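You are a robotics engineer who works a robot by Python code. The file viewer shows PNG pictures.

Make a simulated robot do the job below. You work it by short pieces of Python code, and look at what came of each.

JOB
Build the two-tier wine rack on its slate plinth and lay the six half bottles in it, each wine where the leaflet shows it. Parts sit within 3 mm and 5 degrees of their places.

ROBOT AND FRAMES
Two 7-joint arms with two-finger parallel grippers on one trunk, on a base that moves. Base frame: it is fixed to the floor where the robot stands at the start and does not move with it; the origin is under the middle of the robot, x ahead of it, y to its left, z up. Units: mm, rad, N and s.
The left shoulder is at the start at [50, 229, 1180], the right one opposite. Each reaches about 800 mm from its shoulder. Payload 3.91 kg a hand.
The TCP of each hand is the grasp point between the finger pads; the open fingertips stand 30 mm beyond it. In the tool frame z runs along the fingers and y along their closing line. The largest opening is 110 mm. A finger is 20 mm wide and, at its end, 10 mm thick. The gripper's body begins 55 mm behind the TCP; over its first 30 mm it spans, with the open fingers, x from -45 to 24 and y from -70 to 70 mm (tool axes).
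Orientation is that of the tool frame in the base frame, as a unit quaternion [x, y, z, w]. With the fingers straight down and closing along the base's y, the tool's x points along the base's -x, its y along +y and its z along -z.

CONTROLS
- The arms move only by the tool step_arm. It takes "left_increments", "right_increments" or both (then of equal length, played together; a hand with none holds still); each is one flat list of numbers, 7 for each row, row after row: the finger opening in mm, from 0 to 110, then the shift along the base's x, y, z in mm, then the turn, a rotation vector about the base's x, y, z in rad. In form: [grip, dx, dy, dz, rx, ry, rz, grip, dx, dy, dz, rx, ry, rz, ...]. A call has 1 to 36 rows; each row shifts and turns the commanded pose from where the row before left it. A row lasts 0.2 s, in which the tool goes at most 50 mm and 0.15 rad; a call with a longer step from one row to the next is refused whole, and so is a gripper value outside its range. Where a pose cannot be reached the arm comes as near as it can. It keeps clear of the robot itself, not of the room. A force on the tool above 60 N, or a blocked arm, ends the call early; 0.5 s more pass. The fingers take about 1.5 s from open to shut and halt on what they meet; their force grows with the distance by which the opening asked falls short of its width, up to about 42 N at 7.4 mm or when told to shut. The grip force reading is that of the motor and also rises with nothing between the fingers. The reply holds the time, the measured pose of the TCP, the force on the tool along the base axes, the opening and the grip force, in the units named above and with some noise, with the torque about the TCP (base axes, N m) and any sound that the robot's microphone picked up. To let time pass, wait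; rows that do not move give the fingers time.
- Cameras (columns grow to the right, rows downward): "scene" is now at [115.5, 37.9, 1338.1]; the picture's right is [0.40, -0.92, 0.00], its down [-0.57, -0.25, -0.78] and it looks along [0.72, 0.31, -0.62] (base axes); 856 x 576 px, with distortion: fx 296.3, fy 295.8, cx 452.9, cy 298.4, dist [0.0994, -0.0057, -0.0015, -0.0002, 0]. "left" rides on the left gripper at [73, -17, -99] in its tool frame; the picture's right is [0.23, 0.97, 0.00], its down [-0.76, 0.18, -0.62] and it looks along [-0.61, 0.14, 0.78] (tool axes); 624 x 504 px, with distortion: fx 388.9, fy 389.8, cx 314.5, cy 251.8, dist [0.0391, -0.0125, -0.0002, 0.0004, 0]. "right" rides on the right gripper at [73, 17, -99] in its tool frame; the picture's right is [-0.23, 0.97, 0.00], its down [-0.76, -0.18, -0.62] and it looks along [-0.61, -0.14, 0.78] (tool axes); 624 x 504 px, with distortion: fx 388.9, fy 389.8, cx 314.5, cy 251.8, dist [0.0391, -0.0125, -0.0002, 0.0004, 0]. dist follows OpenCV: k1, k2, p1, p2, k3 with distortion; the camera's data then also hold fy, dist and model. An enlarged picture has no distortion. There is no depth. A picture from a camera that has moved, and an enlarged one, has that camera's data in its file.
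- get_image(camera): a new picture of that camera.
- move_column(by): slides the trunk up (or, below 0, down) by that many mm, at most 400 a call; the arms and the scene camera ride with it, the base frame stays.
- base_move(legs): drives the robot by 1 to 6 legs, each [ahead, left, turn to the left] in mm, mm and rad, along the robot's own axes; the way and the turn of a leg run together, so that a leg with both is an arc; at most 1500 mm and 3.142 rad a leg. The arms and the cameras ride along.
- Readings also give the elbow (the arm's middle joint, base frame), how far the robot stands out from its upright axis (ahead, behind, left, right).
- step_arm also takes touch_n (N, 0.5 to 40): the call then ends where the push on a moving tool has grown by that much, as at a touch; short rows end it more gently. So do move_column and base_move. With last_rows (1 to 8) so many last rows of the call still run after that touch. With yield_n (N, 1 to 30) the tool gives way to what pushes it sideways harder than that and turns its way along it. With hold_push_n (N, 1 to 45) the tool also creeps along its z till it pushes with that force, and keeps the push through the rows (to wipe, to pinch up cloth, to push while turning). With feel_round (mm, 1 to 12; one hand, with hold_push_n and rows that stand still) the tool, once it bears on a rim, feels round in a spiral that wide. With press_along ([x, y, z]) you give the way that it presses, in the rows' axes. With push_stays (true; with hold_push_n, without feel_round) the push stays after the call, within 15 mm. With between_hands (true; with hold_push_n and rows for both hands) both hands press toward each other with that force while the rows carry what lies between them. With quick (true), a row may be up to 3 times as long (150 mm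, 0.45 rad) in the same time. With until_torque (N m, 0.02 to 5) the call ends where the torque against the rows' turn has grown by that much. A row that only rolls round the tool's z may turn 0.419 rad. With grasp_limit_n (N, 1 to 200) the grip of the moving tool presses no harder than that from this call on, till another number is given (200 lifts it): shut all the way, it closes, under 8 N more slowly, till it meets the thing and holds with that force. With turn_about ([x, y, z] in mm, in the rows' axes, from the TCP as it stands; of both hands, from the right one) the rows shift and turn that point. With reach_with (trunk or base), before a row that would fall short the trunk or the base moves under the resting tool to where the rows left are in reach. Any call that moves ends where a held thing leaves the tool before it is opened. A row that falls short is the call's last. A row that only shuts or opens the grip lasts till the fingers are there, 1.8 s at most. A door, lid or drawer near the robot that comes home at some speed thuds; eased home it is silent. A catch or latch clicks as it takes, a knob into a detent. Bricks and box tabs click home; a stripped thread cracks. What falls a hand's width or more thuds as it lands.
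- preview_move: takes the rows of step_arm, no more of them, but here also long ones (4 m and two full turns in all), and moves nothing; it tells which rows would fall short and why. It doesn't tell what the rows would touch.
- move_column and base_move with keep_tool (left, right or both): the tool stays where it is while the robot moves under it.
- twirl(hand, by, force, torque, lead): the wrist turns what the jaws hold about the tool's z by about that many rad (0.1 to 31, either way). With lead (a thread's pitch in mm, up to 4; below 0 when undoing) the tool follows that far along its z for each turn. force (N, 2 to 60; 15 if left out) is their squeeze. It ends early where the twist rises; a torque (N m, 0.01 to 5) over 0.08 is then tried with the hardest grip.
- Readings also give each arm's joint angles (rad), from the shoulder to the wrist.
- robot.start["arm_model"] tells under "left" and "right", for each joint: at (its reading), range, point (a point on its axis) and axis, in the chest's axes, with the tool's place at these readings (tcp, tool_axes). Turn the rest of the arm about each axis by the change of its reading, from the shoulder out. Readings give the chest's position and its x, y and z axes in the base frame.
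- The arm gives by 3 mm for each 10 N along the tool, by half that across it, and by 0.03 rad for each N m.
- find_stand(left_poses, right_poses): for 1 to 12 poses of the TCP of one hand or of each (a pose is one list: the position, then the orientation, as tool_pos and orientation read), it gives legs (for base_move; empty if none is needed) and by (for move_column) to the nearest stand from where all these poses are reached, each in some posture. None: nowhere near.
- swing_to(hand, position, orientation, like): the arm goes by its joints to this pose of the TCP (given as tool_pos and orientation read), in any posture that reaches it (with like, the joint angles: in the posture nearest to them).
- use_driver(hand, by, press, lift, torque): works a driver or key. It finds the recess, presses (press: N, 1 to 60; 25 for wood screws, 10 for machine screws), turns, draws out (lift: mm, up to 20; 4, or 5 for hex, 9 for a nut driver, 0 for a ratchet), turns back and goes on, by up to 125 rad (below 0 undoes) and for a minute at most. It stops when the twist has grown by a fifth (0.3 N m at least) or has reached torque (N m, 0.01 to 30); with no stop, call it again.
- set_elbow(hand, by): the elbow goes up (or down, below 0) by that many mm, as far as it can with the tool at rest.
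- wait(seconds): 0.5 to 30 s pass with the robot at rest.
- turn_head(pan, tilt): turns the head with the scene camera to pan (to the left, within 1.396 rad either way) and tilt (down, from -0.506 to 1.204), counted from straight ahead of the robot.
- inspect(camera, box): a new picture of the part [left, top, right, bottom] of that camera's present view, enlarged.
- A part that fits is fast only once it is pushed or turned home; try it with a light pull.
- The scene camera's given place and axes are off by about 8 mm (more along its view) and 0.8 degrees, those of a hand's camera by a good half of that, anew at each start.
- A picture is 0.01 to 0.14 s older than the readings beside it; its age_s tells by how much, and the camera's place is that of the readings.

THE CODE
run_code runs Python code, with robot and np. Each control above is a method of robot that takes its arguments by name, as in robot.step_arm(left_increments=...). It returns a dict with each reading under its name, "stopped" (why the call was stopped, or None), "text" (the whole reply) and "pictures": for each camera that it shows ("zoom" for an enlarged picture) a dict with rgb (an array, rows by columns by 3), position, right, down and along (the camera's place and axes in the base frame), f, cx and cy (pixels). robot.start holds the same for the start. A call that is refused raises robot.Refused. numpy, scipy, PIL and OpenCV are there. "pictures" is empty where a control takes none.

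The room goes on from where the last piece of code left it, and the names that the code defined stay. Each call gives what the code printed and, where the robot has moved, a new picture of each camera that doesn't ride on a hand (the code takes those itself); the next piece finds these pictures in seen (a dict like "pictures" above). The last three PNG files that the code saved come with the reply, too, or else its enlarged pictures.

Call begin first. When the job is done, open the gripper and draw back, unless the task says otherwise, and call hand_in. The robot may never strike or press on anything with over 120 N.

Request:
begin()

```text
The code runs in /workdir/runs/start0.
time: 0.0
left_tool_pos: [294.5, 354.7, 1138.7]
left_orientation: [0.0, 1.0, -0.001, 0.001]
left_contact_force: [0.1, -0.4, -1.2]
left_moment: [-0.01, -0.01, 0.01]
left_opening: 110.0
left_finger_force: 0.0
left_joint angles: [0.262, 2.072, 0.037, 2.201, 2.147, -1.531, 0.562]
left_elbow: [29.6, 502.0, 1332.1]
right_tool_pos: [411.1, 68.2, 1142.7]
right_orientation: [0.001, 1.0, 0.0, 0.0]
right_contact_force: [-0.2, 0.2, 0.1]
right_moment: [0.0, 0.0, 0.02]
right_opening: 110.0
right_finger_force: 0.1
right_joint angles: [1.937, 0.037, -1.524, 1.401, -1.218, 1.688, -1.749]
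right_elbow: [338.8, -222.1, 1292.3]
trunk travel left (down, up): [-400.0, 103.0]
robot x, y, heading: [1.3, 1.3, 0.003]
stands out: [456.0, 295.0, 575.0, 295.0]
chest position: [-0.0, -0.5, 1179.3]
chest axes: [[1.0, 0.0, 0.0], [0.0, 1.0, 0.0], [0.0, 0.0, 1.0]]
head pan, tilt: [0.414, 0.674]
at 0 s; pictures: scene
```

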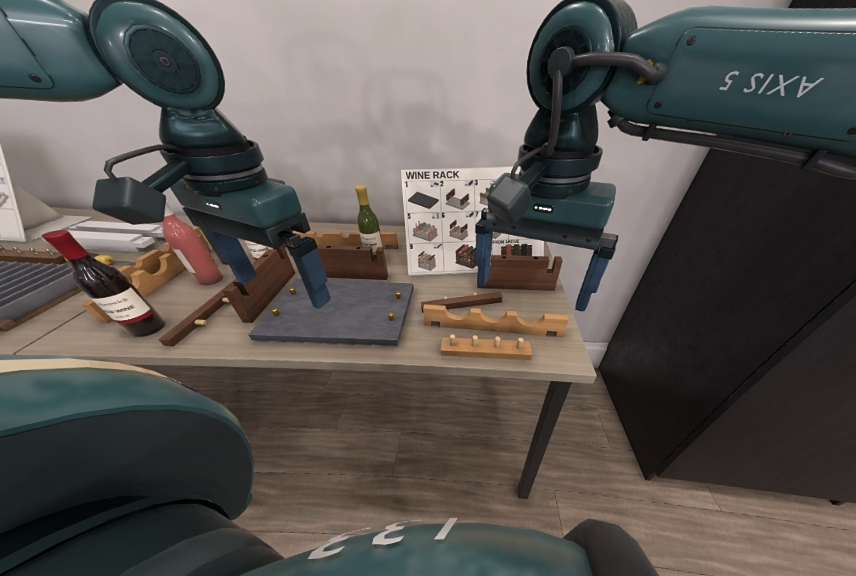

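```python
from PIL import Image
import cv2, json
print(robot.start.keys())
print(robot.start['arm_model'])
def sv(p,name):
    Image.fromarray(p['rgb']).save(name+'.png')
for c in ['left','right']:
    r=robot.get_image(camera=c)
    p=r['pictures'][c]
    print({k:v for k,v in p.items() if k!='rgb'})
    sv(p,c)
r=robot.inspect(camera='scene',box=[390,150,570,290])
sv(r['pictures']['zoom'],'z')
print({k:v for k,v in r['pictures']['zoom'].items() if k!='rgb'})
```

```text
dict_keys(['stopped', 'text', 'time', 'left_tool_pos', 'left_orientation', 'left_contact_force', 'left_moment', 'left_opening', 'left_finger_force', 'left_joint angles', 'left_elbow', 'right_tool_pos', 'right_orientation', 'right_contact_force', 'right_moment', 'right_opening', 'right_finger_force', 'right_joint angles', 'right_elbow', 'trunk travel left (down, up)', 'robot x, y, heading', 'stands out', 'chest position', 'chest axes', 'head pan, tilt', 'pictures', 'arm_model'])
{'left': {'at': [0.26215, 2.07205, 0.03718, 2.20121, 2.14763, -1.53048, 0.56287], 'range': [[-1.15192, 2.96706], [-0.40143, 2.56563], [-2.56563, 2.56563], [0.03491, 2.51327], [-2.86234, 2.86234], [-2.00713, 2.00713], [-3.00197, 3.00197]], 'point': [[50.0, 164.6, 0.0], [50.0, 229.0, 0.0], [38.4, 310.6, 43.2], [30.5, 500.5, 149.7], [121.0, 463.5, 156.9], [293.6, 355.0, 148.9], [293.8, 355.1, 93.9]], 'axis': [[0.0, -1.0, 0.0], [0.9658, 0.0, 0.2592], [0.1246, -0.877, -0.464], [0.2631, 0.4801, -0.8368], [-0.8462, 0.5314, 0.0389], [-0.5319, -0.8468, -0.0014], [-0.0019, -0.0004, 1.0]], 'slides': [False, False, False, False, False, False, False], 'tcp': [294.0, 355.1, -41.1], 'tool_axes': [[-1.0, -0.002, -0.0019], [-0.002, 1.0, 0.0004], [0.0019, 0.0004, -1.0]]}, 'right': {'at': [1.93732, 0.03752, -1.52437, 1.40098, -1.21772, 1.68686, -1.74865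], 'range': [[-1.15192, 2.96706], [-0.40143, 2.56563], [-2.56563, 2.56563], [0.03491, 2.51327], [-2.86234, 2.86234], [-2.00713, 2.00713], [-3.00197, 3.00197]], 'point': [[50.0, -164.6, 0.0], [50.0, -229.0, 0.0], [136.8, -232.5, 33.3], [339.6, -220.7, 112.1], [374.8, -130.9, 130.2], [410.6, 68.5, 153.9], [410.6, 68.5, 98.9]], 'axis': [[0.0, -1.0, 0.0], [0.3583, 0.0, -0.9336], [0.9329, -0.0375, 0.3581], [-0.3596, -0.0464, 0.932], [0.1757, 0.9775, 0.1164], [-0.9842, 0.1769, 0.0001], [0.0, 0.0006, -1.0]], 'slides': [False, False, False, False, False, False, False], 'tcp': [410.6, 68.6, -36.1], 'tool_axes': [[-1.0, 0.0, 0.0], [0.0, 1.0, 0.0006], [0.0, 0.0006, -1.0]]}}
{'position': array([ 221.6,  336.9, 1237.1]), 'right': array([-0.2287,  0.9735,  0.001 ]), 'down': array([0.7601, 0.1779, 0.625 ]), 'along': array([ 0.6083,  0.1437, -0.7806]), 'f': 388.9, 'cx': 314.5, 'cy': 251.8, 'fy': 389.8, 'dist': array([ 0.0391, -0.0125, -0.0002,  0.0004,  0.    ]), 'model': 'radial', 'age_s': 0.08}
{'position': array([ 337.5,   84.6, 1243.8]), 'right': array([0.2267, 0.974 , 0.0016]), 'down': array([ 0.7614, -0.1782,  0.6232]), 'along': array([ 0.6073, -0.14  , -0.782 ]), 'f': 388.9, 'cx': 314.5, 'cy': 251.8, 'fy': 389.8, 'dist': array([ 0.0391, -0.0125, -0.0002,  0.0004,  0.    ]), 'model': 'radial', 'age_s': 0.09}
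{'position': array([ 115.5,   37.9, 1338.1]), 'right': array([ 0.4026, -0.9154,  0.    ]), 'down': array([-0.5713, -0.2513, -0.7814]), 'along': array([ 0.7152,  0.3146, -0.6241]), 'f': 1247.1, 'cx': 316.9, 'cy': 609.5, 'age_s': 0.099}
at 0 s; pictures: left.png, right.png, z.png
```

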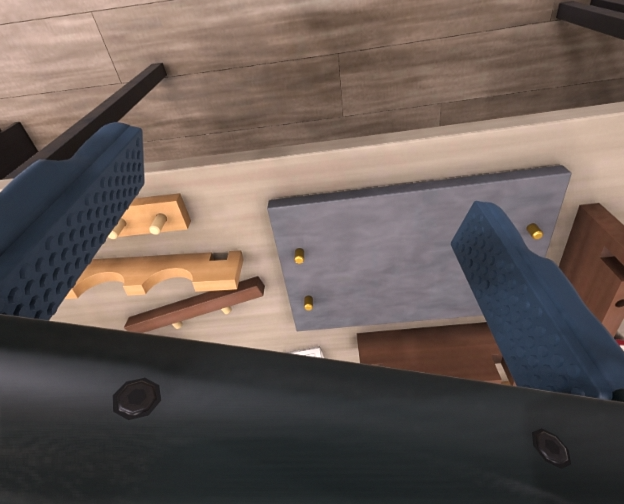

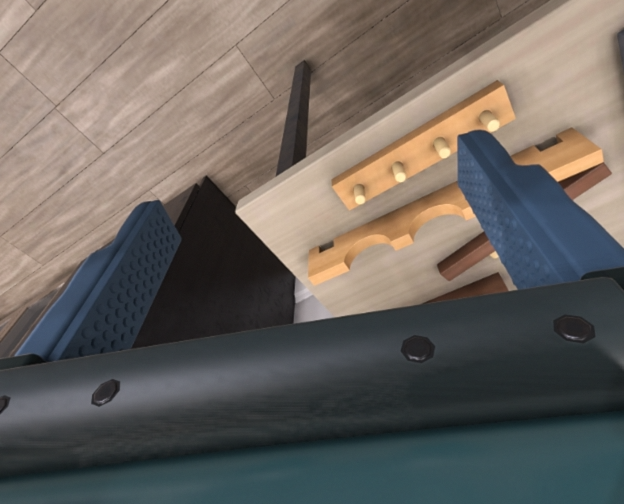

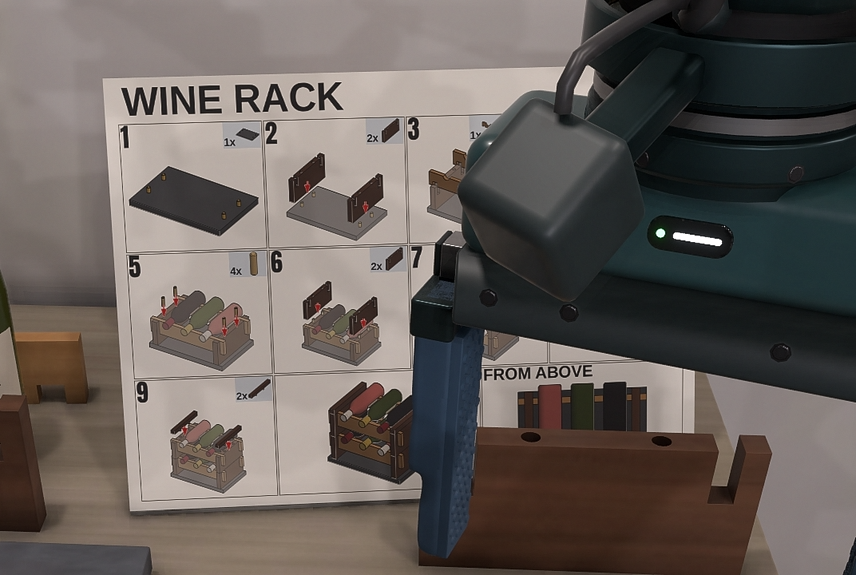

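```python
from scipy.spatial.transform import Rotation as R
def ray(p,u,v):
    f=p['f']; fy=p.get('fy',f)
    if 'dist' in p and p['dist'] is not None:
        K=np.array([[f,0,p['cx']],[0,fy,p['cy']],[0,0,1.]])
        x,y=cv2.undistortPoints(np.array([[[u,v]]],float),K,np.array(p['dist'],float))[0,0]
    else:
        x=(u-p['cx'])/f; y=(v-p['cy'])/fy
    d=x*np.array(p['right'])+y*np.array(p['down'])+np.array(p['along'])
    return np.array(p['position'],float),d/np.linalg.norm(d)
def onz(p,u,v,z):
    o,d=ray(p,u,v); return o+d*(z-o[2])/d[2]
def tri(*obs):
    A=np.zeros((3,3));b=np.zeros(3);rs=[]
    for p,u,v in obs:
        o,d=ray(p,u,v);M=np.eye(3)-np.outer(d,d);A+=M;b+=M@o;rs.append((o,M))
    X=np.linalg.solve(A,b)
    return X,[round(float(np.linalg.norm(M@(X-o))),1) for o,M in rs]
def proj(p,X):
    X=np.atleast_2d(np.array(X,float))-np.array(p['position'])
    c=np.stack([X@np.array(p['right']),X@np.array(p['down']),X@np.array(p['along'])],1)
    K=np.array([[p['f'],0,p['cx']],[0,p.get('fy',p['f']),p['cy']],[0,0,1.]])
    d=np.array(p['dist'],float) if p.get('dist') is not None else np.zeros(5)
    return cv2.projectPoints(c,np.zeros(3),np.zeros(3),K,d)[0][:,0]
np.set_printoptions(precision=1,suppress=True,linewidth=150)
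S0=robot.start['pictures']['scene']
L0=robot.get_image(camera='left')['pictures']['left']
R0=robot.get_image(camera='right')['pictures']['right']
print(tri((S0,398,294),(L0,308,302)))
print(tri((S0,391,314),(L0,299,255)))
print(tri((S0,275,310),(L0,537,232)))
print(tri((S0,596,373),(R0,237,207)))
print(tri((S0,521,340),(R0,360,199)))
r=robot.turn_head(pan=0.95,tilt=0.55)
print(r['text'])
```

```text
(array([619.3, 419.8, 854. ]), [6.5, 6.5])
(array([535.6, 388.1, 860.5]), [8.8, 8.8])
(array([443.2, 659.7, 852.6]), [12.3, 12.3])
(array([548.9, -58.5, 870. ]), [6.0, 6.0])
(array([548.5,  81.8, 900.6]), [2.0, 2.0])
time: 1.4
left_tool_pos: [294.5, 354.7, 1138.7]
left_orientation: [0.0, 1.0, -0.001, 0.001]
left_contact_force: [-0.7, 0.1, 0.3]
left_moment: [-0.03, -0.01, 0.01]
left_opening: 110.0
left_finger_force: 0.2
left_joint angles: [0.262, 2.072, 0.037, 2.201, 2.147, -1.531, 0.562]
left_elbow: [29.6, 502.0, 1332.1]
right_tool_pos: [411.1, 68.2, 1142.7]
right_orientation: [0.001, 1.0, 0.0, 0.0]
right_contact_force: [-0.4, -0.8, -0.6]
right_moment: [0.0, -0.03, -0.01]
right_opening: 110.0
right_finger_force: 0.1
right_joint angles: [1.937, 0.037, -1.524, 1.401, -1.218, 1.688, -1.749]
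right_elbow: [338.8, -222.1, 1292.3]
trunk travel left (down, up): [-400.0, 103.0]
robot x, y, heading: [1.3, 1.3, 0.003]
stands out: [456.0, 295.0, 575.0, 295.0]
chest position: [-0.0, -0.5, 1179.3]
chest axes: [[1.0, 0.0, 0.0], [0.0, 1.0, 0.0], [0.0, 0.0, 1.0]]
head pan, tilt: [0.951, 0.55]
at 1 s; pictures: scene
```

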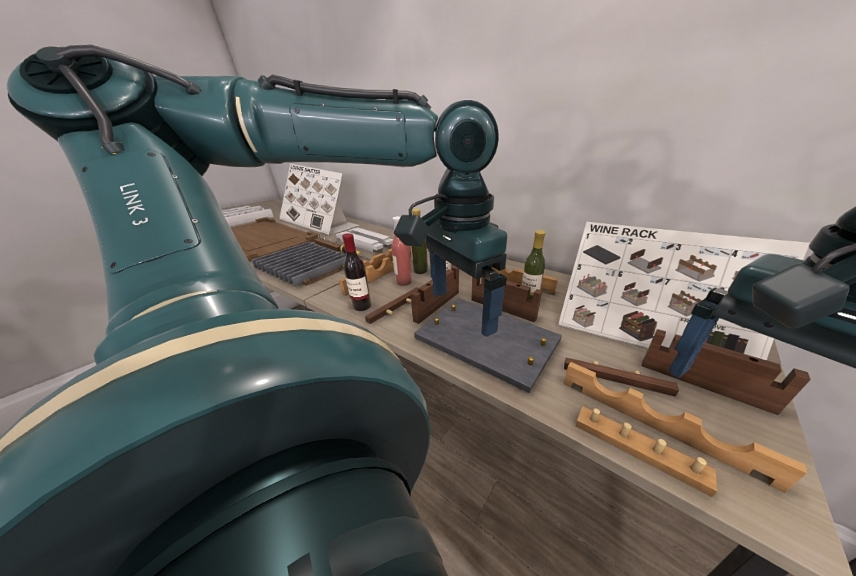

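```python
S1=seen['scene']
for z in [830,850,870]:
    print(z,[onz(S0,*q,z) for q in [(596,373),(300,363),(10,356),(560,222)]])
    print('  ',[onz(L0,*q,z) for q in [(150,172),(620,102)]],[onz(R0,*q,z) for q in [(237,207),(560,2)]])
print(tri((S0,398,294),(S1,544,340)))
print(tri((S0,391,314),(S1,530,359)))
print(tri((S0,275,310),(S1,436,320)))
print(tri((S0,521,340),(S1,699,463),(R0,360,193)))
print(tri((S0,452,338),(S1,595,412),(R0,492,123)))
```

```text
830 [array([591. , -72.8, 830. ]), array([367.3, 501. , 830. ]), array([ 179.7, 1015.3,  830. ]), array([1310.4,  101.7,  830. ])]
   [array([468.2, 201.9, 830. ]), array([280.6, 667.7, 830. ])] [array([567.6, -67.2, 830. ]), array([433.1, 286.7, 830. ])]
850 [array([572.3, -68.5, 850. ]), array([357.4, 482.8, 850. ]), array([177.2, 976.9, 850. ]), array([1263.4,   99.2,  850. ])]
   [array([456.1, 208.5, 850. ]), array([277.7, 651.4, 850. ])] [array([556.5, -59.9, 850. ]), array([428.4, 276.9, 850. ])]
870 [array([553.6, -64.1, 870. ]), array([347.5, 464.5, 870. ]), array([174.7, 938.4, 870. ]), array([1216.4,   96.7,  870. ])]
   [array([443.9, 215.1, 870. ]), array([274.8, 635.2, 870. ])] [array([545.4, -52.6, 870. ]), array([423.8, 267.2, 870. ])]
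(array([751.5, 515. , 739.9]), [1.4, 1.4])
(array([699.1, 515.7, 690.3]), [1.6, 1.6])
(array([575.3, 876.5, 681.9]), [0.7, 0.7])
(array([542.4,  85.8, 900.6]), [8.0, 8.1, 1.6])
(array([507. , 218.4, 886.5]), [5.9, 8.6, 4.1])
at 1 s; pictures: none, as the robot has not moved
```

```python
r=robot.move_column(by=100)
r=robot.base_move(legs=[[0,0,0.372],[0,250,0]])
print(r['text'])
r=robot.turn_head(pan=0,tilt=0.65)
```

```text
time: 7.2
left_tool_pos: [51.9, 671.3, 1239.4]
left_orientation: [-0.187, 0.982, 0.0, 0.002]
left_contact_force: [0.1, 0.9, 1.0]
left_moment: [-0.02, -0.01, -0.01]
left_opening: 110.0
left_finger_force: 0.0
left_joint angles: [0.262, 2.07, 0.037, 2.203, 2.145, -1.531, 0.564]
left_elbow: [-246.2, 712.4, 1429.2]
right_tool_pos: [265.3, 448.2, 1244.0]
right_orientation: [-0.186, 0.982, 0.001, 0.0]
right_contact_force: [-0.4, -0.3, -0.1]
right_moment: [0.04, 0.01, -0.03]
right_opening: 110.0
right_finger_force: 0.2
right_joint angles: [1.934, 0.038, -1.524, 1.401, -1.222, 1.688, -1.749]
right_elbow: [301.6, 152.4, 1390.5]
trunk travel left (down, up): [-501.0, 2.0]
robot x, y, heading: [-92.4, 235.6, 0.376]
stands out: [456.0, 295.0, 574.0, 295.0]
chest position: [-91.6, 233.7, 1280.3]
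chest axes: [[0.9305, 0.3662, 0.0], [-0.3662, 0.9305, 0.0005], [0.0002, -0.0004, 1.0]]
head pan, tilt: [0.951, 0.55]
at 9 s; pictures: scene
```

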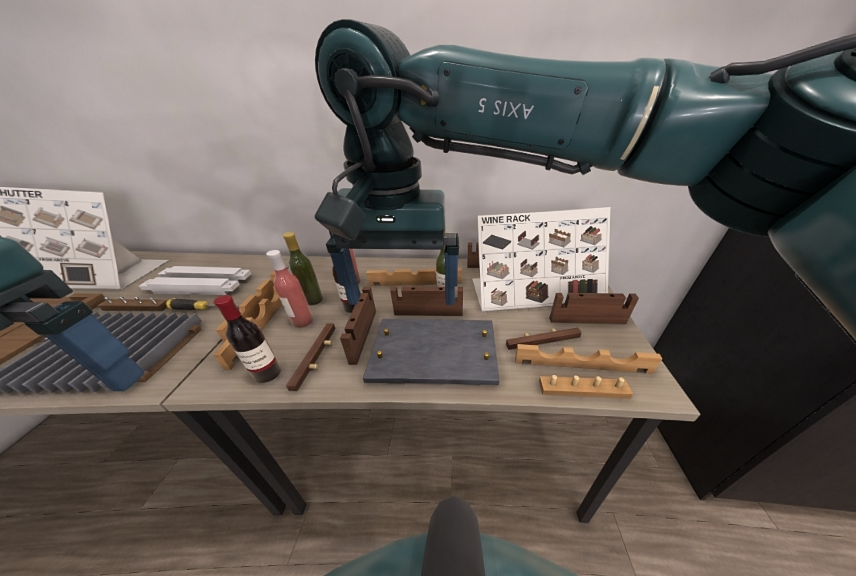

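```python
H=0.376
RT=R.from_euler('z',H)
def T2B(p): return RT.apply(np.array(p,float))
def B2T(p): return RT.inv().apply(np.array(p,float))
ST={'r':r}
GR={'left':110,'right':110}
def upd(r):
    if 'left_tool_pos' in r: ST['r']=r
    return r
def pose(h):
    r=ST['r']; return B2T(r[h+'_tool_pos']), RT.inv()*R.from_quat(r[h+'_orientation'])
DOWN=R.from_quat([0,1,0,0])
def ori(yaw=0,pitch=0,roll=0):
    # deg, table frame. yaw about z; pitch>0 tips fingers toward +x(of yawed frame); roll about yawed x
    return R.from_euler('z',yaw,degrees=True)*R.from_euler('y',-pitch,degrees=True)*R.from_euler('x',roll,degrees=True)*DOWN
def rows_between(p0,q0,p1,q1,g,step=40,ang=0.12,n=None):
    d=T2B(np.array(p1,float)-p0); rv=T2B((q1*q0.inv()).as_rotvec())
    if n is None: n=max(1,int(np.ceil(max(np.linalg.norm(d)/step,np.linalg.norm(rv)/ang))))
    return [[g,*(d/n),*(rv/n)] for i in range(n)]
def stat(h,r=None):
    r=r or ST['r']; p,q=pose(h)
    m=q.as_matrix()
    print(h,'p',p,'z',np.round(m[:,2],3).tolist(),'y',np.round(m[:,1],3).tolist(),'F',B2T(r[h+'_contact_force']),'M',np.round(B2T(r[h+'_moment']),2).tolist(),'open',r[h+'_opening'],'gf',r[h+'_finger_force'],'stop',r.get('stopped'))
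def run(h,rows,**kw):
    r=None
    for i in range(0,len(rows),36):
        r=upd(robot.step_arm(**{h+'_increments':[float(x) for row in rows[i:i+36] for x in row]},**kw))
        extra=[l for l in r['text'].split('\n') if not any(l.startswith(k) for k in ('time','left_','right_','trunk travel','robot x','stands out','chest','head pan'))]
        if extra: print('  >>',' | '.join(extra))
        if r['stopped']: break
    return r
def path(h,wps,g=None,step=40,ang=0.12,quiet=False,**kw):
    if g is not None: GR[h]=g
    p,q=pose(h); rows=[]
    for w in wps:
        p1=np.array(w[0],float) if w[0] is not None else p
        q1=w[1] if len(w)>1 and w[1] is not None else q
        rows+=rows_between(p,q,p1,q1,GR[h],step,ang); p,q=p1,q1
    r=run(h,rows,**kw)
    if not quiet: stat(h)
    return r
def go(h,p=None,q=None,g=None,**kw): return path(h,[(p,q)],g,**kw)
def prev(h,wps):
    p,q=pose(h); rows=[]
    for w in wps:
        p1=np.array(w[0],float) if w[0] is not None else p
        q1=w[1] if len(w)>1 and w[1] is not None else q
        rows+=rows_between(p,q,p1,q1,GR[h],100,0.3); p,q=p1,q1
    r=robot.preview_move(**{h+'_increments':[float(x) for row in rows for x in row]})
    print(r['text']); return r
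def cvt(p):
    p=dict(p)
    for k in ('position','right','down','along'): p[k]=B2T(p[k])
    return p
def pic(c,name=None):
    p=cvt(robot.get_image(camera=c)['pictures'][c])
    if name: sv(p,name)
    return p
def zoom(c,box,name=None):
    p=cvt(robot.inspect(camera=c,box=[int(b) for b in box])['pictures']['zoom'])
    if name: sv(p,name)
    return p
stat('left');stat('right')
print(B2T([*ST['r']['robot x, y, heading'][:2],0]))
prev('right',[([380,-150,1244],ori())])
```

```text
left p [ 295.4  606.4 1238.5] z [0.004, -0.001, -1.0] y [-0.0, 1.0, -0.001] F [-0.2 -0.1  0. ] M [-0.01, -0.02, 0.03] open 110.0 gf 0.1 stop None
right p [ 411.   319.8 1243.2] z [0.0, 0.002, -1.0] y [0.002, 1.0, 0.002] F [-0.4 -0.9 -0.2] M [-0.03, -0.02, 0.02] open 110.0 gf 0.1 stop None
[  0.5 253.5   0. ]
every row is in reach
at 9 s; pictures: scene
```

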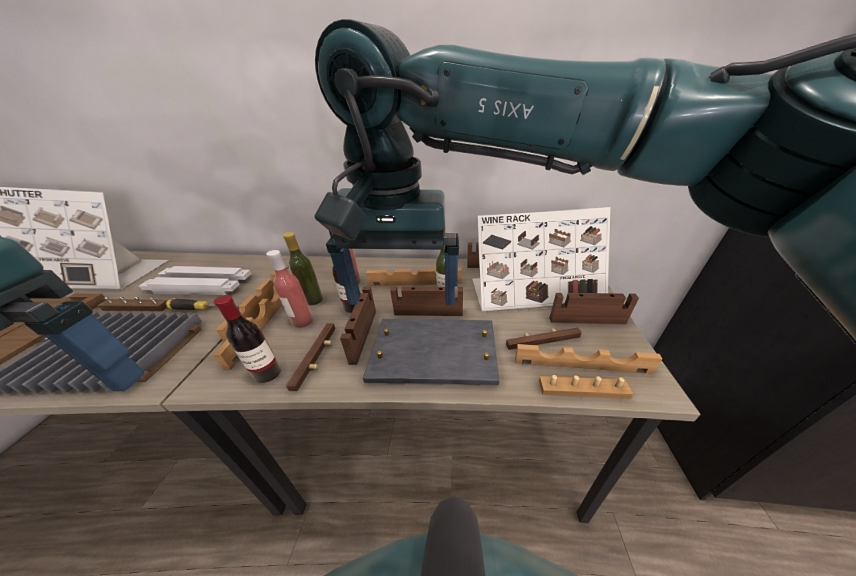

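```python
go('right',[360,-100,1244],ori())
S2=pic('scene')
z=zoom('scene',[470,200,625,315],'z1')
z=zoom('scene',[200,215,400,400],'z2')
z=zoom('scene',[330,225,530,400],'z3')
```

```text
>> right joints allow a turn about the tool's z of: [5.411, -0.524]
right p [ 361.1  -99.9 1245.1] z [0.001, 0.004, -1.0] y [-0.0, 1.0, 0.004] F [ 0.8 -0.1  0.2] M [0.01, 0.02, -0.01] open 110.0 gf 0.2 stop None
at 11 s; pictures: scene, z1.png, z2.png, z3.png
```

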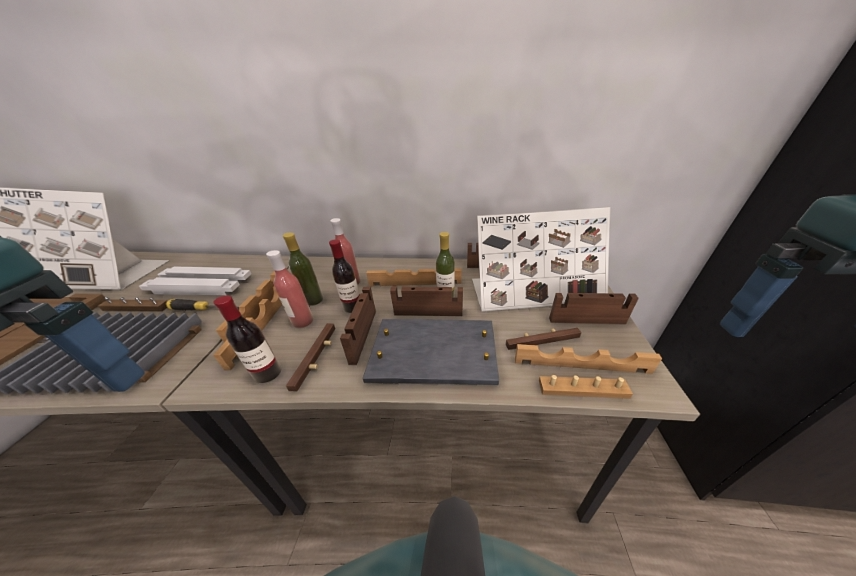

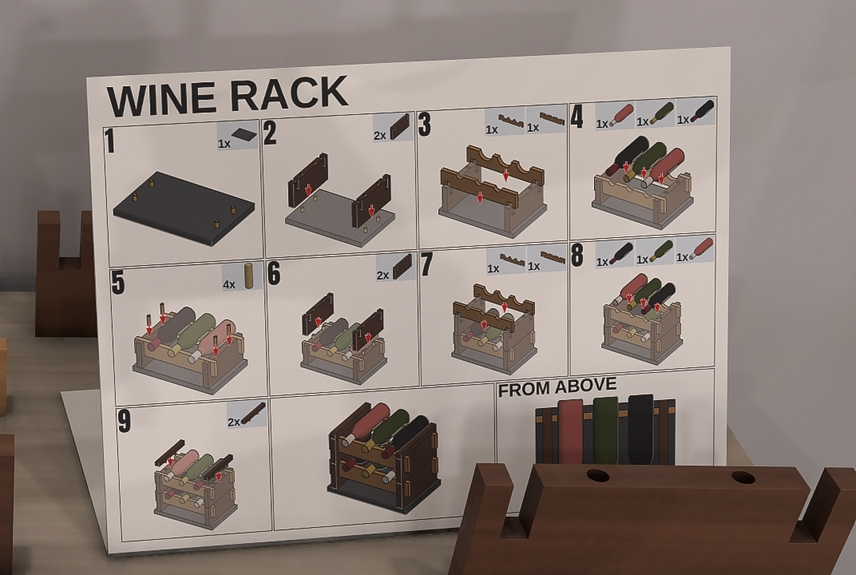

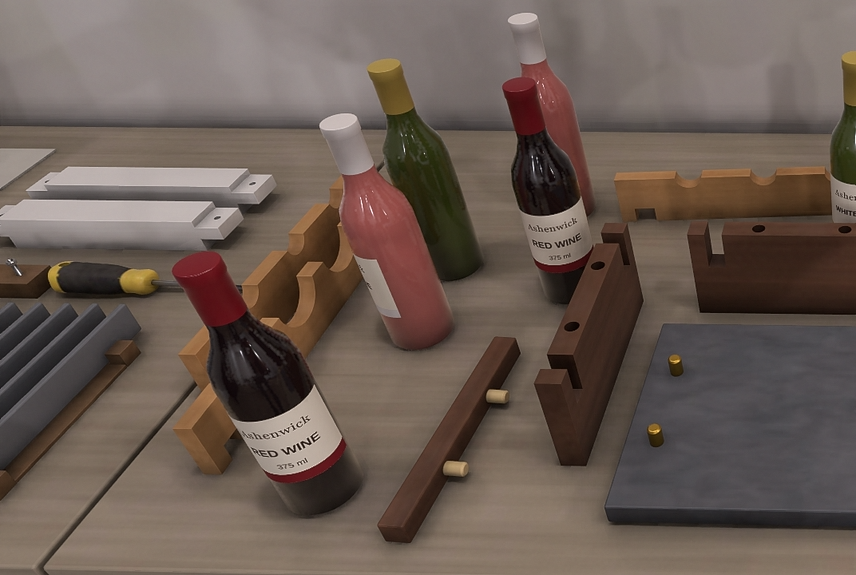

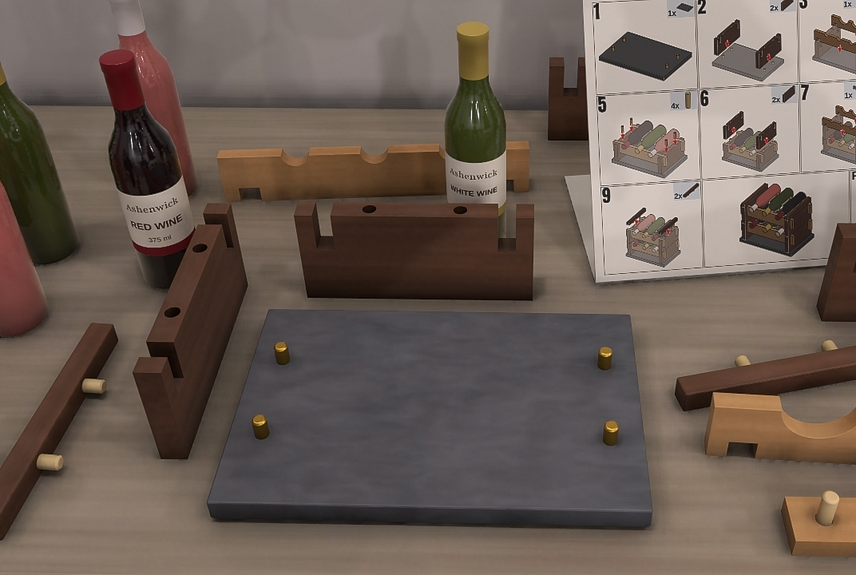

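```python
z=zoom('scene',[478,218,548,283],'z1')
z=zoom('scene',[542,215,612,280],'z2')
z=zoom('scene',[478,262,612,312],'z3')
print(z['rgb'].shape, z['f'])
```

```text
(575, 856, 3) 1952.4
at 11 s; pictures: z1.png, z2.png, z3.png
```

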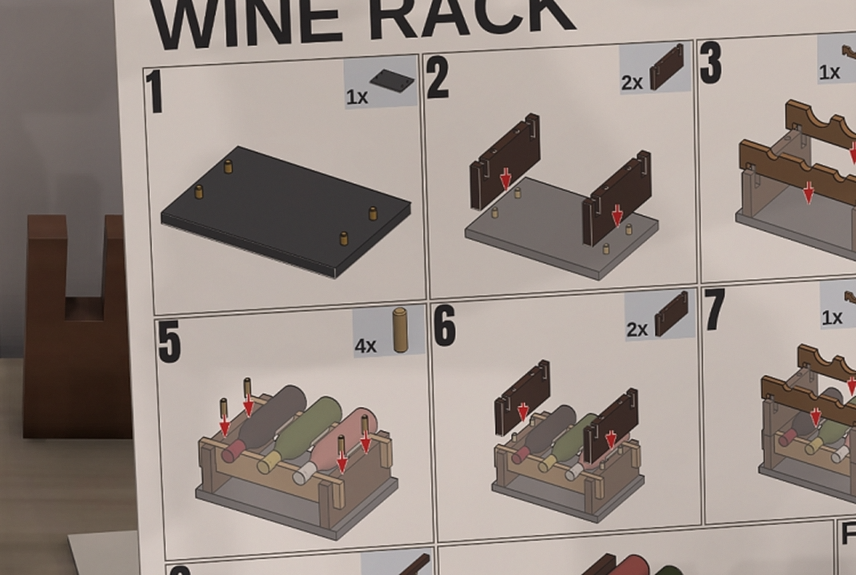

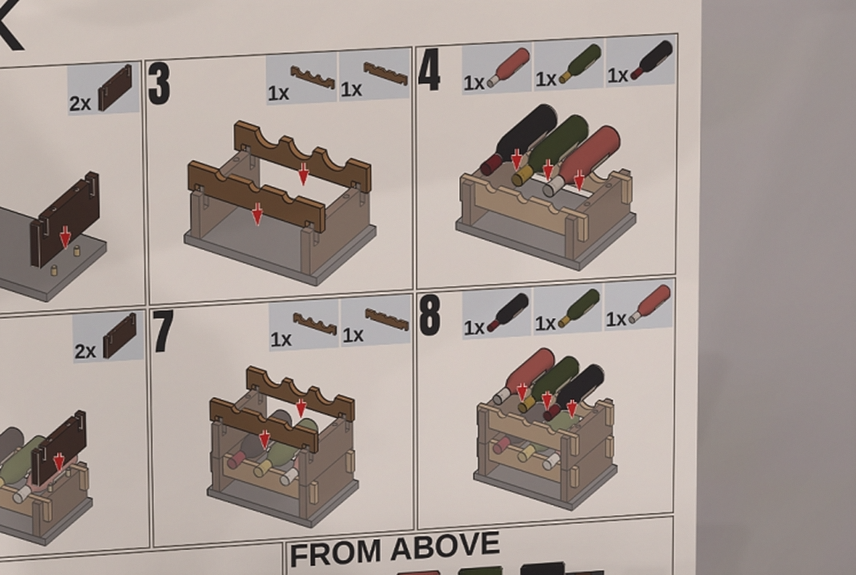

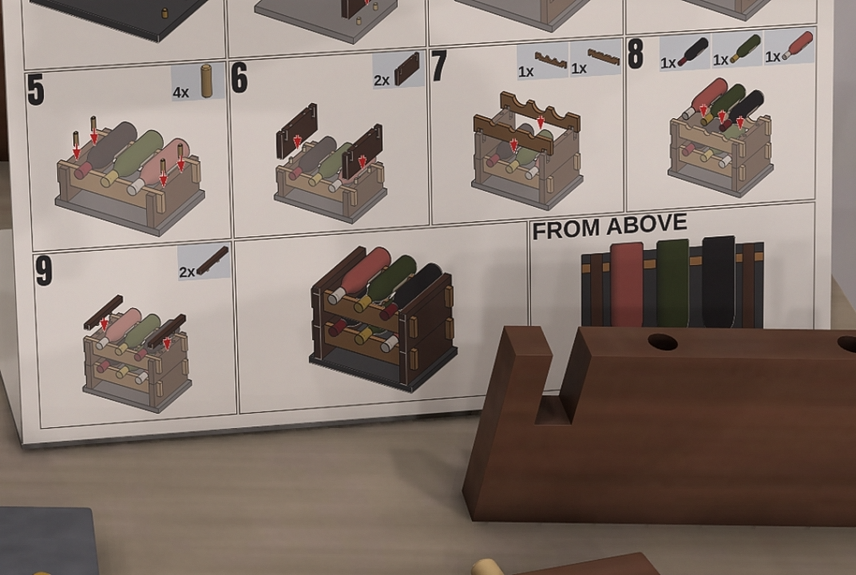

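```python
s0=cvt(S0); s1=cvt(S1); l0=cvt(L0); r0=cvt(R0)
print(S2['position'])
print(tri((s0,596,373),(S2,699,414),(r0,237,207)))
print(tri((s0,398,294),(S2,484,331)))
print(tri((s0,521,340),(S2,621,379),(r0,360,193)))
print(tri((s0,361,186),(S2,444,234),(s1,540,231)))
def topmap(p,z,x0,x1,y0,y1,s=1.0,grid=50):
    W=int((y1-y0)*s);Hh=int((x1-x0)*s)
    ys=y1-(np.arange(W)+.5)/s; xs=x1-(np.arange(Hh)+.5)/s
    X,Y=np.meshgrid(xs,ys,indexing='ij')
    uv=proj(p,np.stack([X.ravel(),Y.ravel(),np.full(X.size,z)],1)).reshape(Hh,W,2).astype(np.float32)
    im=cv2.remap(p['rgb'],uv[...,0],uv[...,1],cv2.INTER_CUBIC).copy()
    if grid:
        ov=im.copy()
        for x in np.arange(np.ceil(x0/grid)*grid,x1,grid):
            r_=int((x1-x)*s); cv2.line(ov,(0,r_),(W,r_),(0,255,255),1); cv2.putText(im,str(int(x)),(2,r_-2),0,0.4,(255,255,0),1);cv2.putText(ov,str(int(x)),(2,r_-2),0,0.4,(255,255,0),1)
        for y in np.arange(np.ceil(y0/grid)*grid,y1,grid):
            c=int((y1-y)*s); cv2.line(ov,(c,0),(c,Hh),(0,255,255),1); cv2.putText(im,str(int(y)),(c+2,12),0,0.4,(255,255,0),1);cv2.putText(ov,str(int(y)),(c+2,12),0,0.4,(255,255,0),1)
        im=cv2.addWeighted(im,0.7,ov,0.3,0)
    return im
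Sz=zoom('scene',[150,200,720,430])
Image.fromarray(topmap(Sz,850,450,1250,-320,900,1.0)).save('m.png')
```

```text
[ 124.8  251.6 1441.5]
(array([ 499.1, -262.2,  854.9]), [8.0, 5.1, 6.0])
(array([744.1, 162.8, 853.2]), [1.9, 1.9])
(array([ 550.8, -124.8,  887.3]), [6.0, 8.2, 8.1])
(array([ 936.5,  277.7, 1066.3]), [6.3, 1.6, 7.0])
at 11 s; pictures: m.png
```

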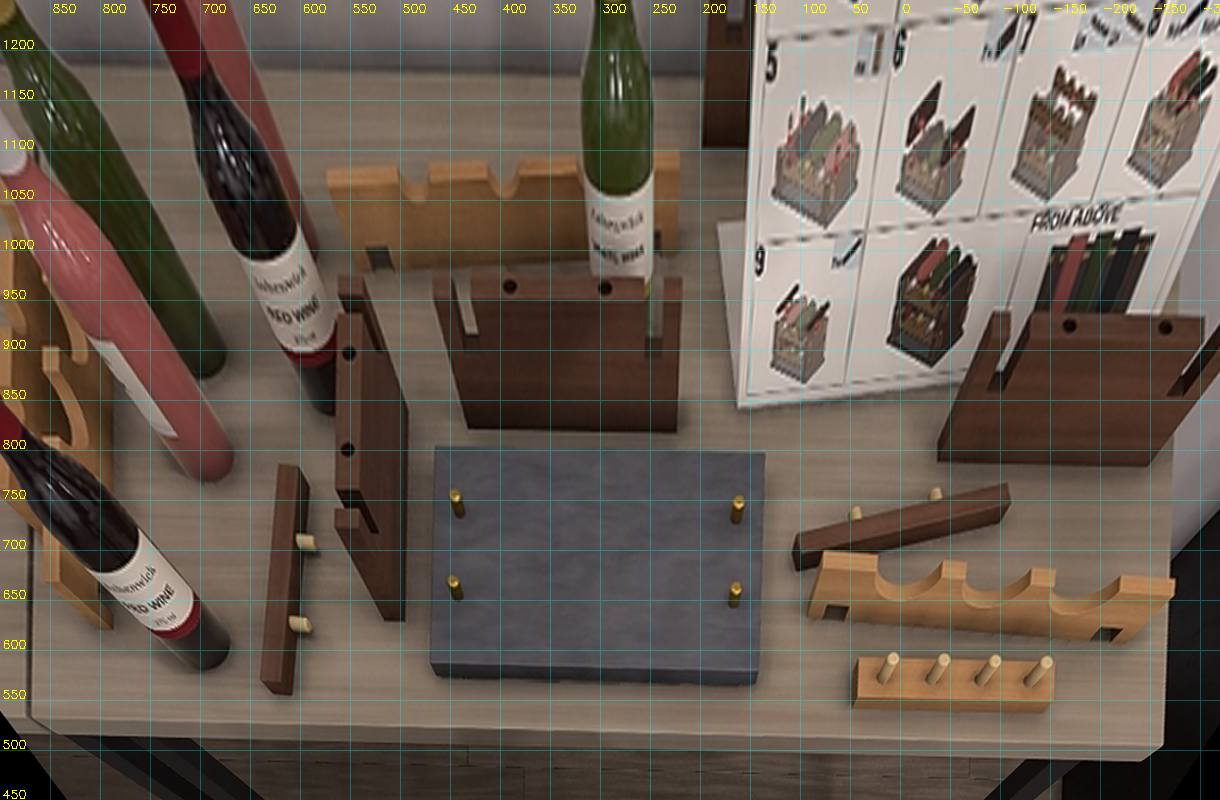

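```python
AM=robot.start['arm_model']
def fk_chest(h,q,links=False):
    m=AM[h]; Rm=np.eye(3); t=np.zeros(3); pts=[]
    for i in range(7):
        a=np.array(m['axis'][i]);a=a/np.linalg.norm(a); p=np.array(m['point'][i])
        pts.append(Rm@p+t)
        Ri=R.from_rotvec(a*(q[i]-m['at'][i])).as_matrix()
        t=Rm@(p-Ri@p)+t; Rm=Rm@Ri
    P=Rm@np.array(m['tcp'])+t; M=Rm@np.array(m['tool_axes']).T
    return (P,M,np.array(pts)) if links else (P,M)
def chest():
    r=ST['r']; return B2T(r['chest position']), RT.inv().as_matrix()@np.array(r['chest axes']).T
for h in ('left','right'):
    P,M,pts=fk_chest(h,ST['r'][h+'_joint angles'],True); c,C=chest()
    print(h,c+C@P,pose(h)[0],ST['r'][h+'_joint angles']); print(pts)
    print(np.linalg.norm(pts[3]-pts[1]),np.linalg.norm(pts[5]-pts[3]))
prev('left',[([330,606,1238],ori(-120))])
```

```text
left [ 295.4  606.7 1239. ] [ 295.4  606.3 1238.6] [0.262, 2.07, 0.035, 2.203, 2.145, -1.529, 0.564]
[[ 50.  164.6   0. ]
 [ 50.  229.    0. ]
 [ 38.4 310.7  43. ]
 [ 30.7 500.8 149.1]
 [121.2 463.7 156.1]
 [293.6 355.1 147.8]
 [293.8 355.1  92.8]]
310.648656603818 300.653455393966
right [ 361.2  -99.5 1244.2] [ 361.1  -99.9 1245.1] [1.892, 1.306, -1.414, 1.983, -1.288, 1.958, -2.402]
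[[  50.  -164.6    0. ]
 [  50.  -229.     0. ]
 [  73.1 -318.8    7.7]
 [ 144.1 -523.    34.5]
 [ 221.2 -478.8   76. ]
 [ 360.7 -351.5  153.2]
 [ 360.6 -351.4   98.2]]
310.6499445683324 300.7074321198092
every row is in reach
at 11 s; pictures: scene
```

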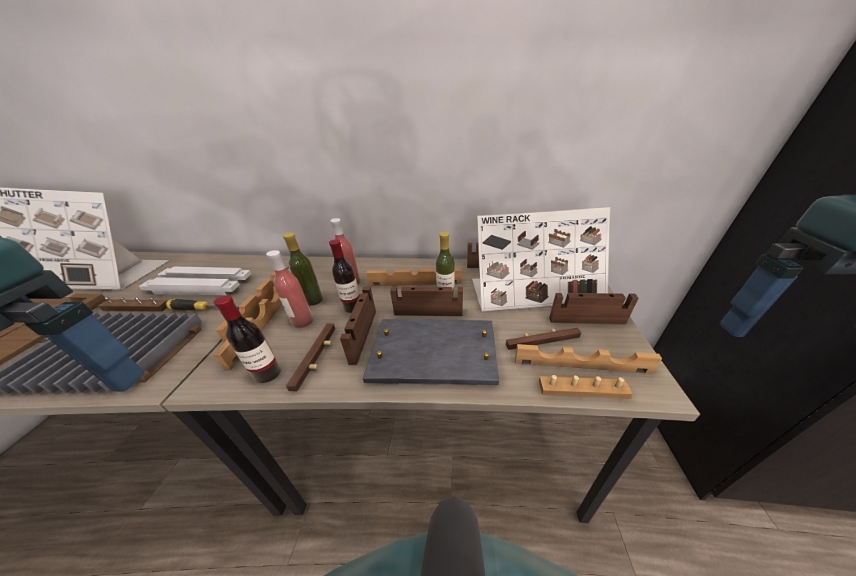

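```python
go('left',[400,680,1238],ori(-120))
Lb=pic('left','l')
```

```text
>> left joints allow a turn about the tool's z of: [1.222, -5.061]
left p [ 398.   680.6 1238.3] z [-0.003, 0.001, -1.0] y [0.865, -0.502, -0.003] F [0.6 0.3 0.6] M [0.0, 0.0, -0.02] open 110.0 gf 0.0 stop None
at 16 s; pictures: scene, l.png
```

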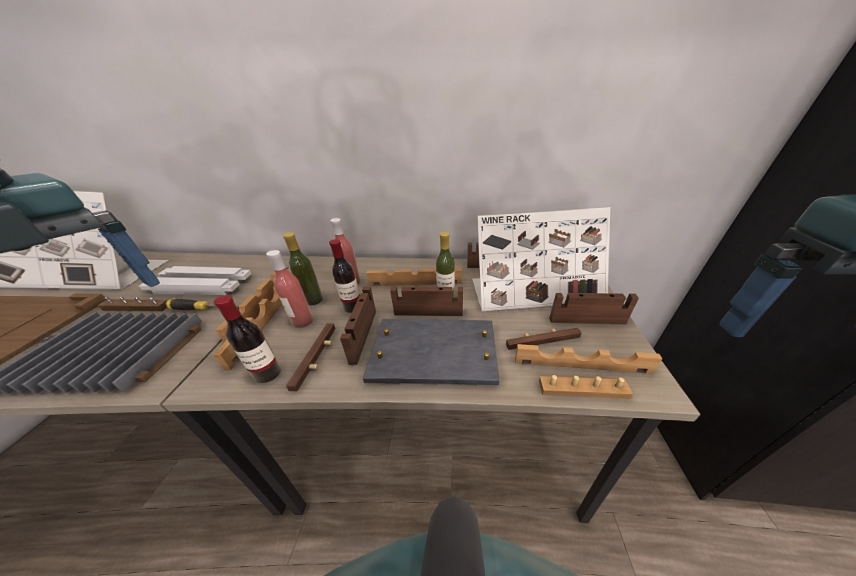

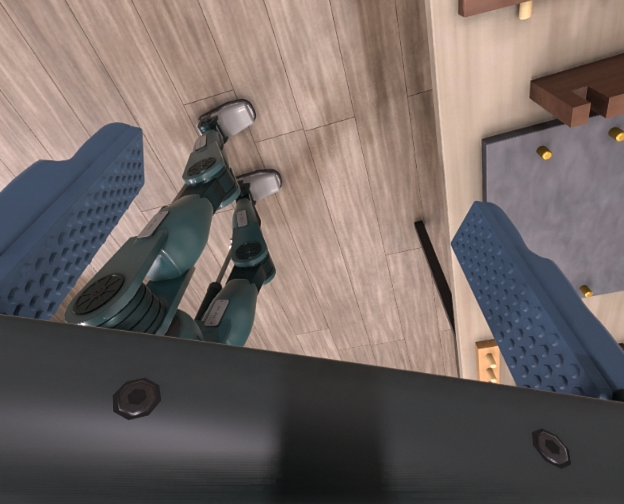

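```python
go('left',[330,620,1238],ori(0))
r=upd(robot.base_move(legs=[[160,45,0]]))
print(r['text'])
def basepos():
    x,y,h=ST['r']['robot x, y, heading']; p=B2T([x,y,0]); return np.array([p[0],p[1],np.degrees(h-H)])
print(basepos())
r=upd(robot.turn_head(pan=0,tilt=0.75))
```

```text
>> left joints allow a turn about the tool's z of: [3.665, -2.793]
left p [ 331.   618.7 1238.9] z [-0.0, 0.008, -1.0] y [-0.004, 1.0, 0.008] F [ 0.2  0.2 -0.1] M [-0.03, -0.01, 0.01] open 110.0 gf 0.1 stop None
time: 21.4
left_tool_pos: [211.6, 794.5, 1238.7]
left_orientation: [-0.186, 0.983, 0.005, -0.001]
left_contact_force: [0.5, -0.2, 0.1]
left_moment: [-0.01, 0.0, 0.0]
left_opening: 110.0
left_finger_force: 0.0
left_joint angles: [0.077, 2.128, 0.119, 2.073, 2.147, -1.475, 0.487]
left_elbow: [-88.4, 809.3, 1448.3]
right_tool_pos: [501.4, 137.3, 1245.6]
right_orientation: [-0.185, 0.983, 0.0, 0.0]
right_contact_force: [0.7, 0.0, -0.7]
right_moment: [0.02, 0.0, -0.03]
right_opening: 110.0
right_finger_force: 0.0
right_joint angles: [1.894, 1.304, -1.414, 1.984, -1.288, 1.958, -2.398]
right_elbow: [362.4, -100.9, 1315.8]
trunk travel left (down, up): [-501.0, 2.0]
robot x, y, heading: [33.0, 333.8, 0.369]
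stands out: [409.0, 295.0, 565.0, 586.0]
chest position: [38.5, 332.1, 1280.2]
chest axes: [[0.9311, 0.3647, -0.0005], [-0.3647, 0.9311, -0.0001], [0.0004, 0.0003, 1.0]]
head pan, tilt: [0.0, 0.648]
[153.3 298.4  -0.4]
at 23 s; pictures: scene
```

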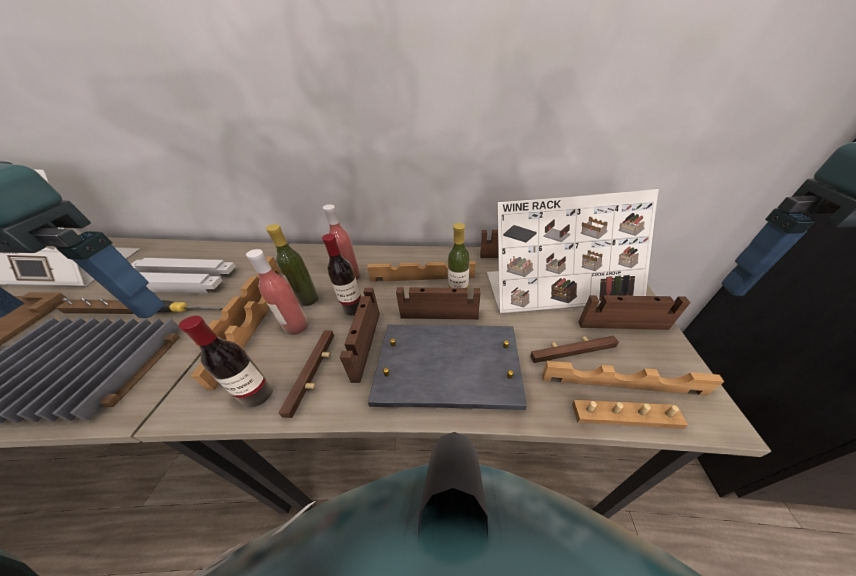

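```python
import time, pickle
VW={}
def view(h,name,box=None):
    p=pic(h) if box is None else zoom(h,box)
    p['cam']=h; VW[name]=p; return p
def mont(ps,name,cols=2,scale=1.0):
    ims=[p['rgb'] if isinstance(p,dict) else p for p in ps]
    hh=max(i.shape[0] for i in ims); ww=max(i.shape[1] for i in ims)
    rows=(len(ims)+cols-1)//cols
    M=np.zeros((rows*hh,cols*ww,3),np.uint8)
    for k,i in enumerate(ims): M[k//cols*hh:k//cols*hh+i.shape[0],k%cols*ww:k%cols*ww+i.shape[1]]=i
    if scale!=1: M=cv2.resize(M,None,fx=scale,fy=scale,interpolation=cv2.INTER_AREA)
    Image.fromarray(M).save(name+'.png')
poses=[([570,350,1130],ori(0)),([590,330,1040],ori(0,-8)),([620,430,1130],ori(-50)),([690,450,1130],ori(-95))]
for i,(p,q) in enumerate(poses):
    go('left',p,q); robot.wait(seconds=0.5)
    view('left','cl%d'%i)
for k in range(4):
    p=pic('left'); print(np.round(p['position'],2).tolist(),np.round(p['along'],4).tolist())
mont([VW['cl%d'%i] for i in range(4)],'m')
```

```text
>> left hand out of reach, approached as far as the arm can: row 8 (row 8: joint 1, 2 at its end (1 is at the shoulder); short by 11.0 mm and 0.0 rad) | left joints allow a turn about the tool's z of: [4.189, -1.571]
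left p [ 556.5  396.2 1145.2] z [-0.002, -0.002, -1.0] y [0.002, 1.0, -0.002] F [-0.5  0.3  0.9] M [0.0, -0.02, 0.02] open 110.0 gf 0.0 stop None
  >> left hand out of reach, approached as far as the arm can: row 1 (row 1: joint 1, 2 at its end (1 is at the shoulder); short by 30.0 mm and 0.035 rad) | left joints allow a turn about the tool's z of: [4.189, -1.571]
left p [ 556.7  396.6 1144.7] z [-0.002, -0.002, -1.0] y [0.002, 1.0, -0.002] F [ 0.9  0.5 -0.3] M [-0.01, 0.04, 0.03] open 110.0 gf 0.2 stop None
  >> left joints allow a turn about the tool's z of: [0.0, 0.0]
left p [ 620.5  431.5 1127.4] z [-0.003, -0.008, -1.0] y [0.768, 0.641, -0.007] F [ 0.  -0.2 -0.9] M [-0.02, 0.01, -0.04] open 110.0 gf 0.1 stop None
  >> left hand out of reach, approached as far as the arm can: row 1 (row 1: joint 1, 2 at its end (1 is at the shoulder); short by 11.0 mm and 0.105 rad) | left joints allow a turn about the tool's z of: [3.142, -2.793]
left p [ 620.8  431.2 1127.5] z [-0.0, -0.007, -1.0] y [0.766, 0.642, -0.005] F [ 0.1 -0.3  0.2] M [0.01, 0.03, 0.0] open 110.0 gf 0.1 stop None
[560.29, 476.44, 1226.7] [0.4945, -0.3795, -0.7819]
[560.29, 476.44, 1226.7] [0.4945, -0.3795, -0.7819]
[560.29, 476.44, 1226.7] [0.4945, -0.3795, -0.7819]
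[560.29, 476.44, 1226.7] [0.4945, -0.3795, -0.7819]
at 29 s; pictures: scene, m.png
```

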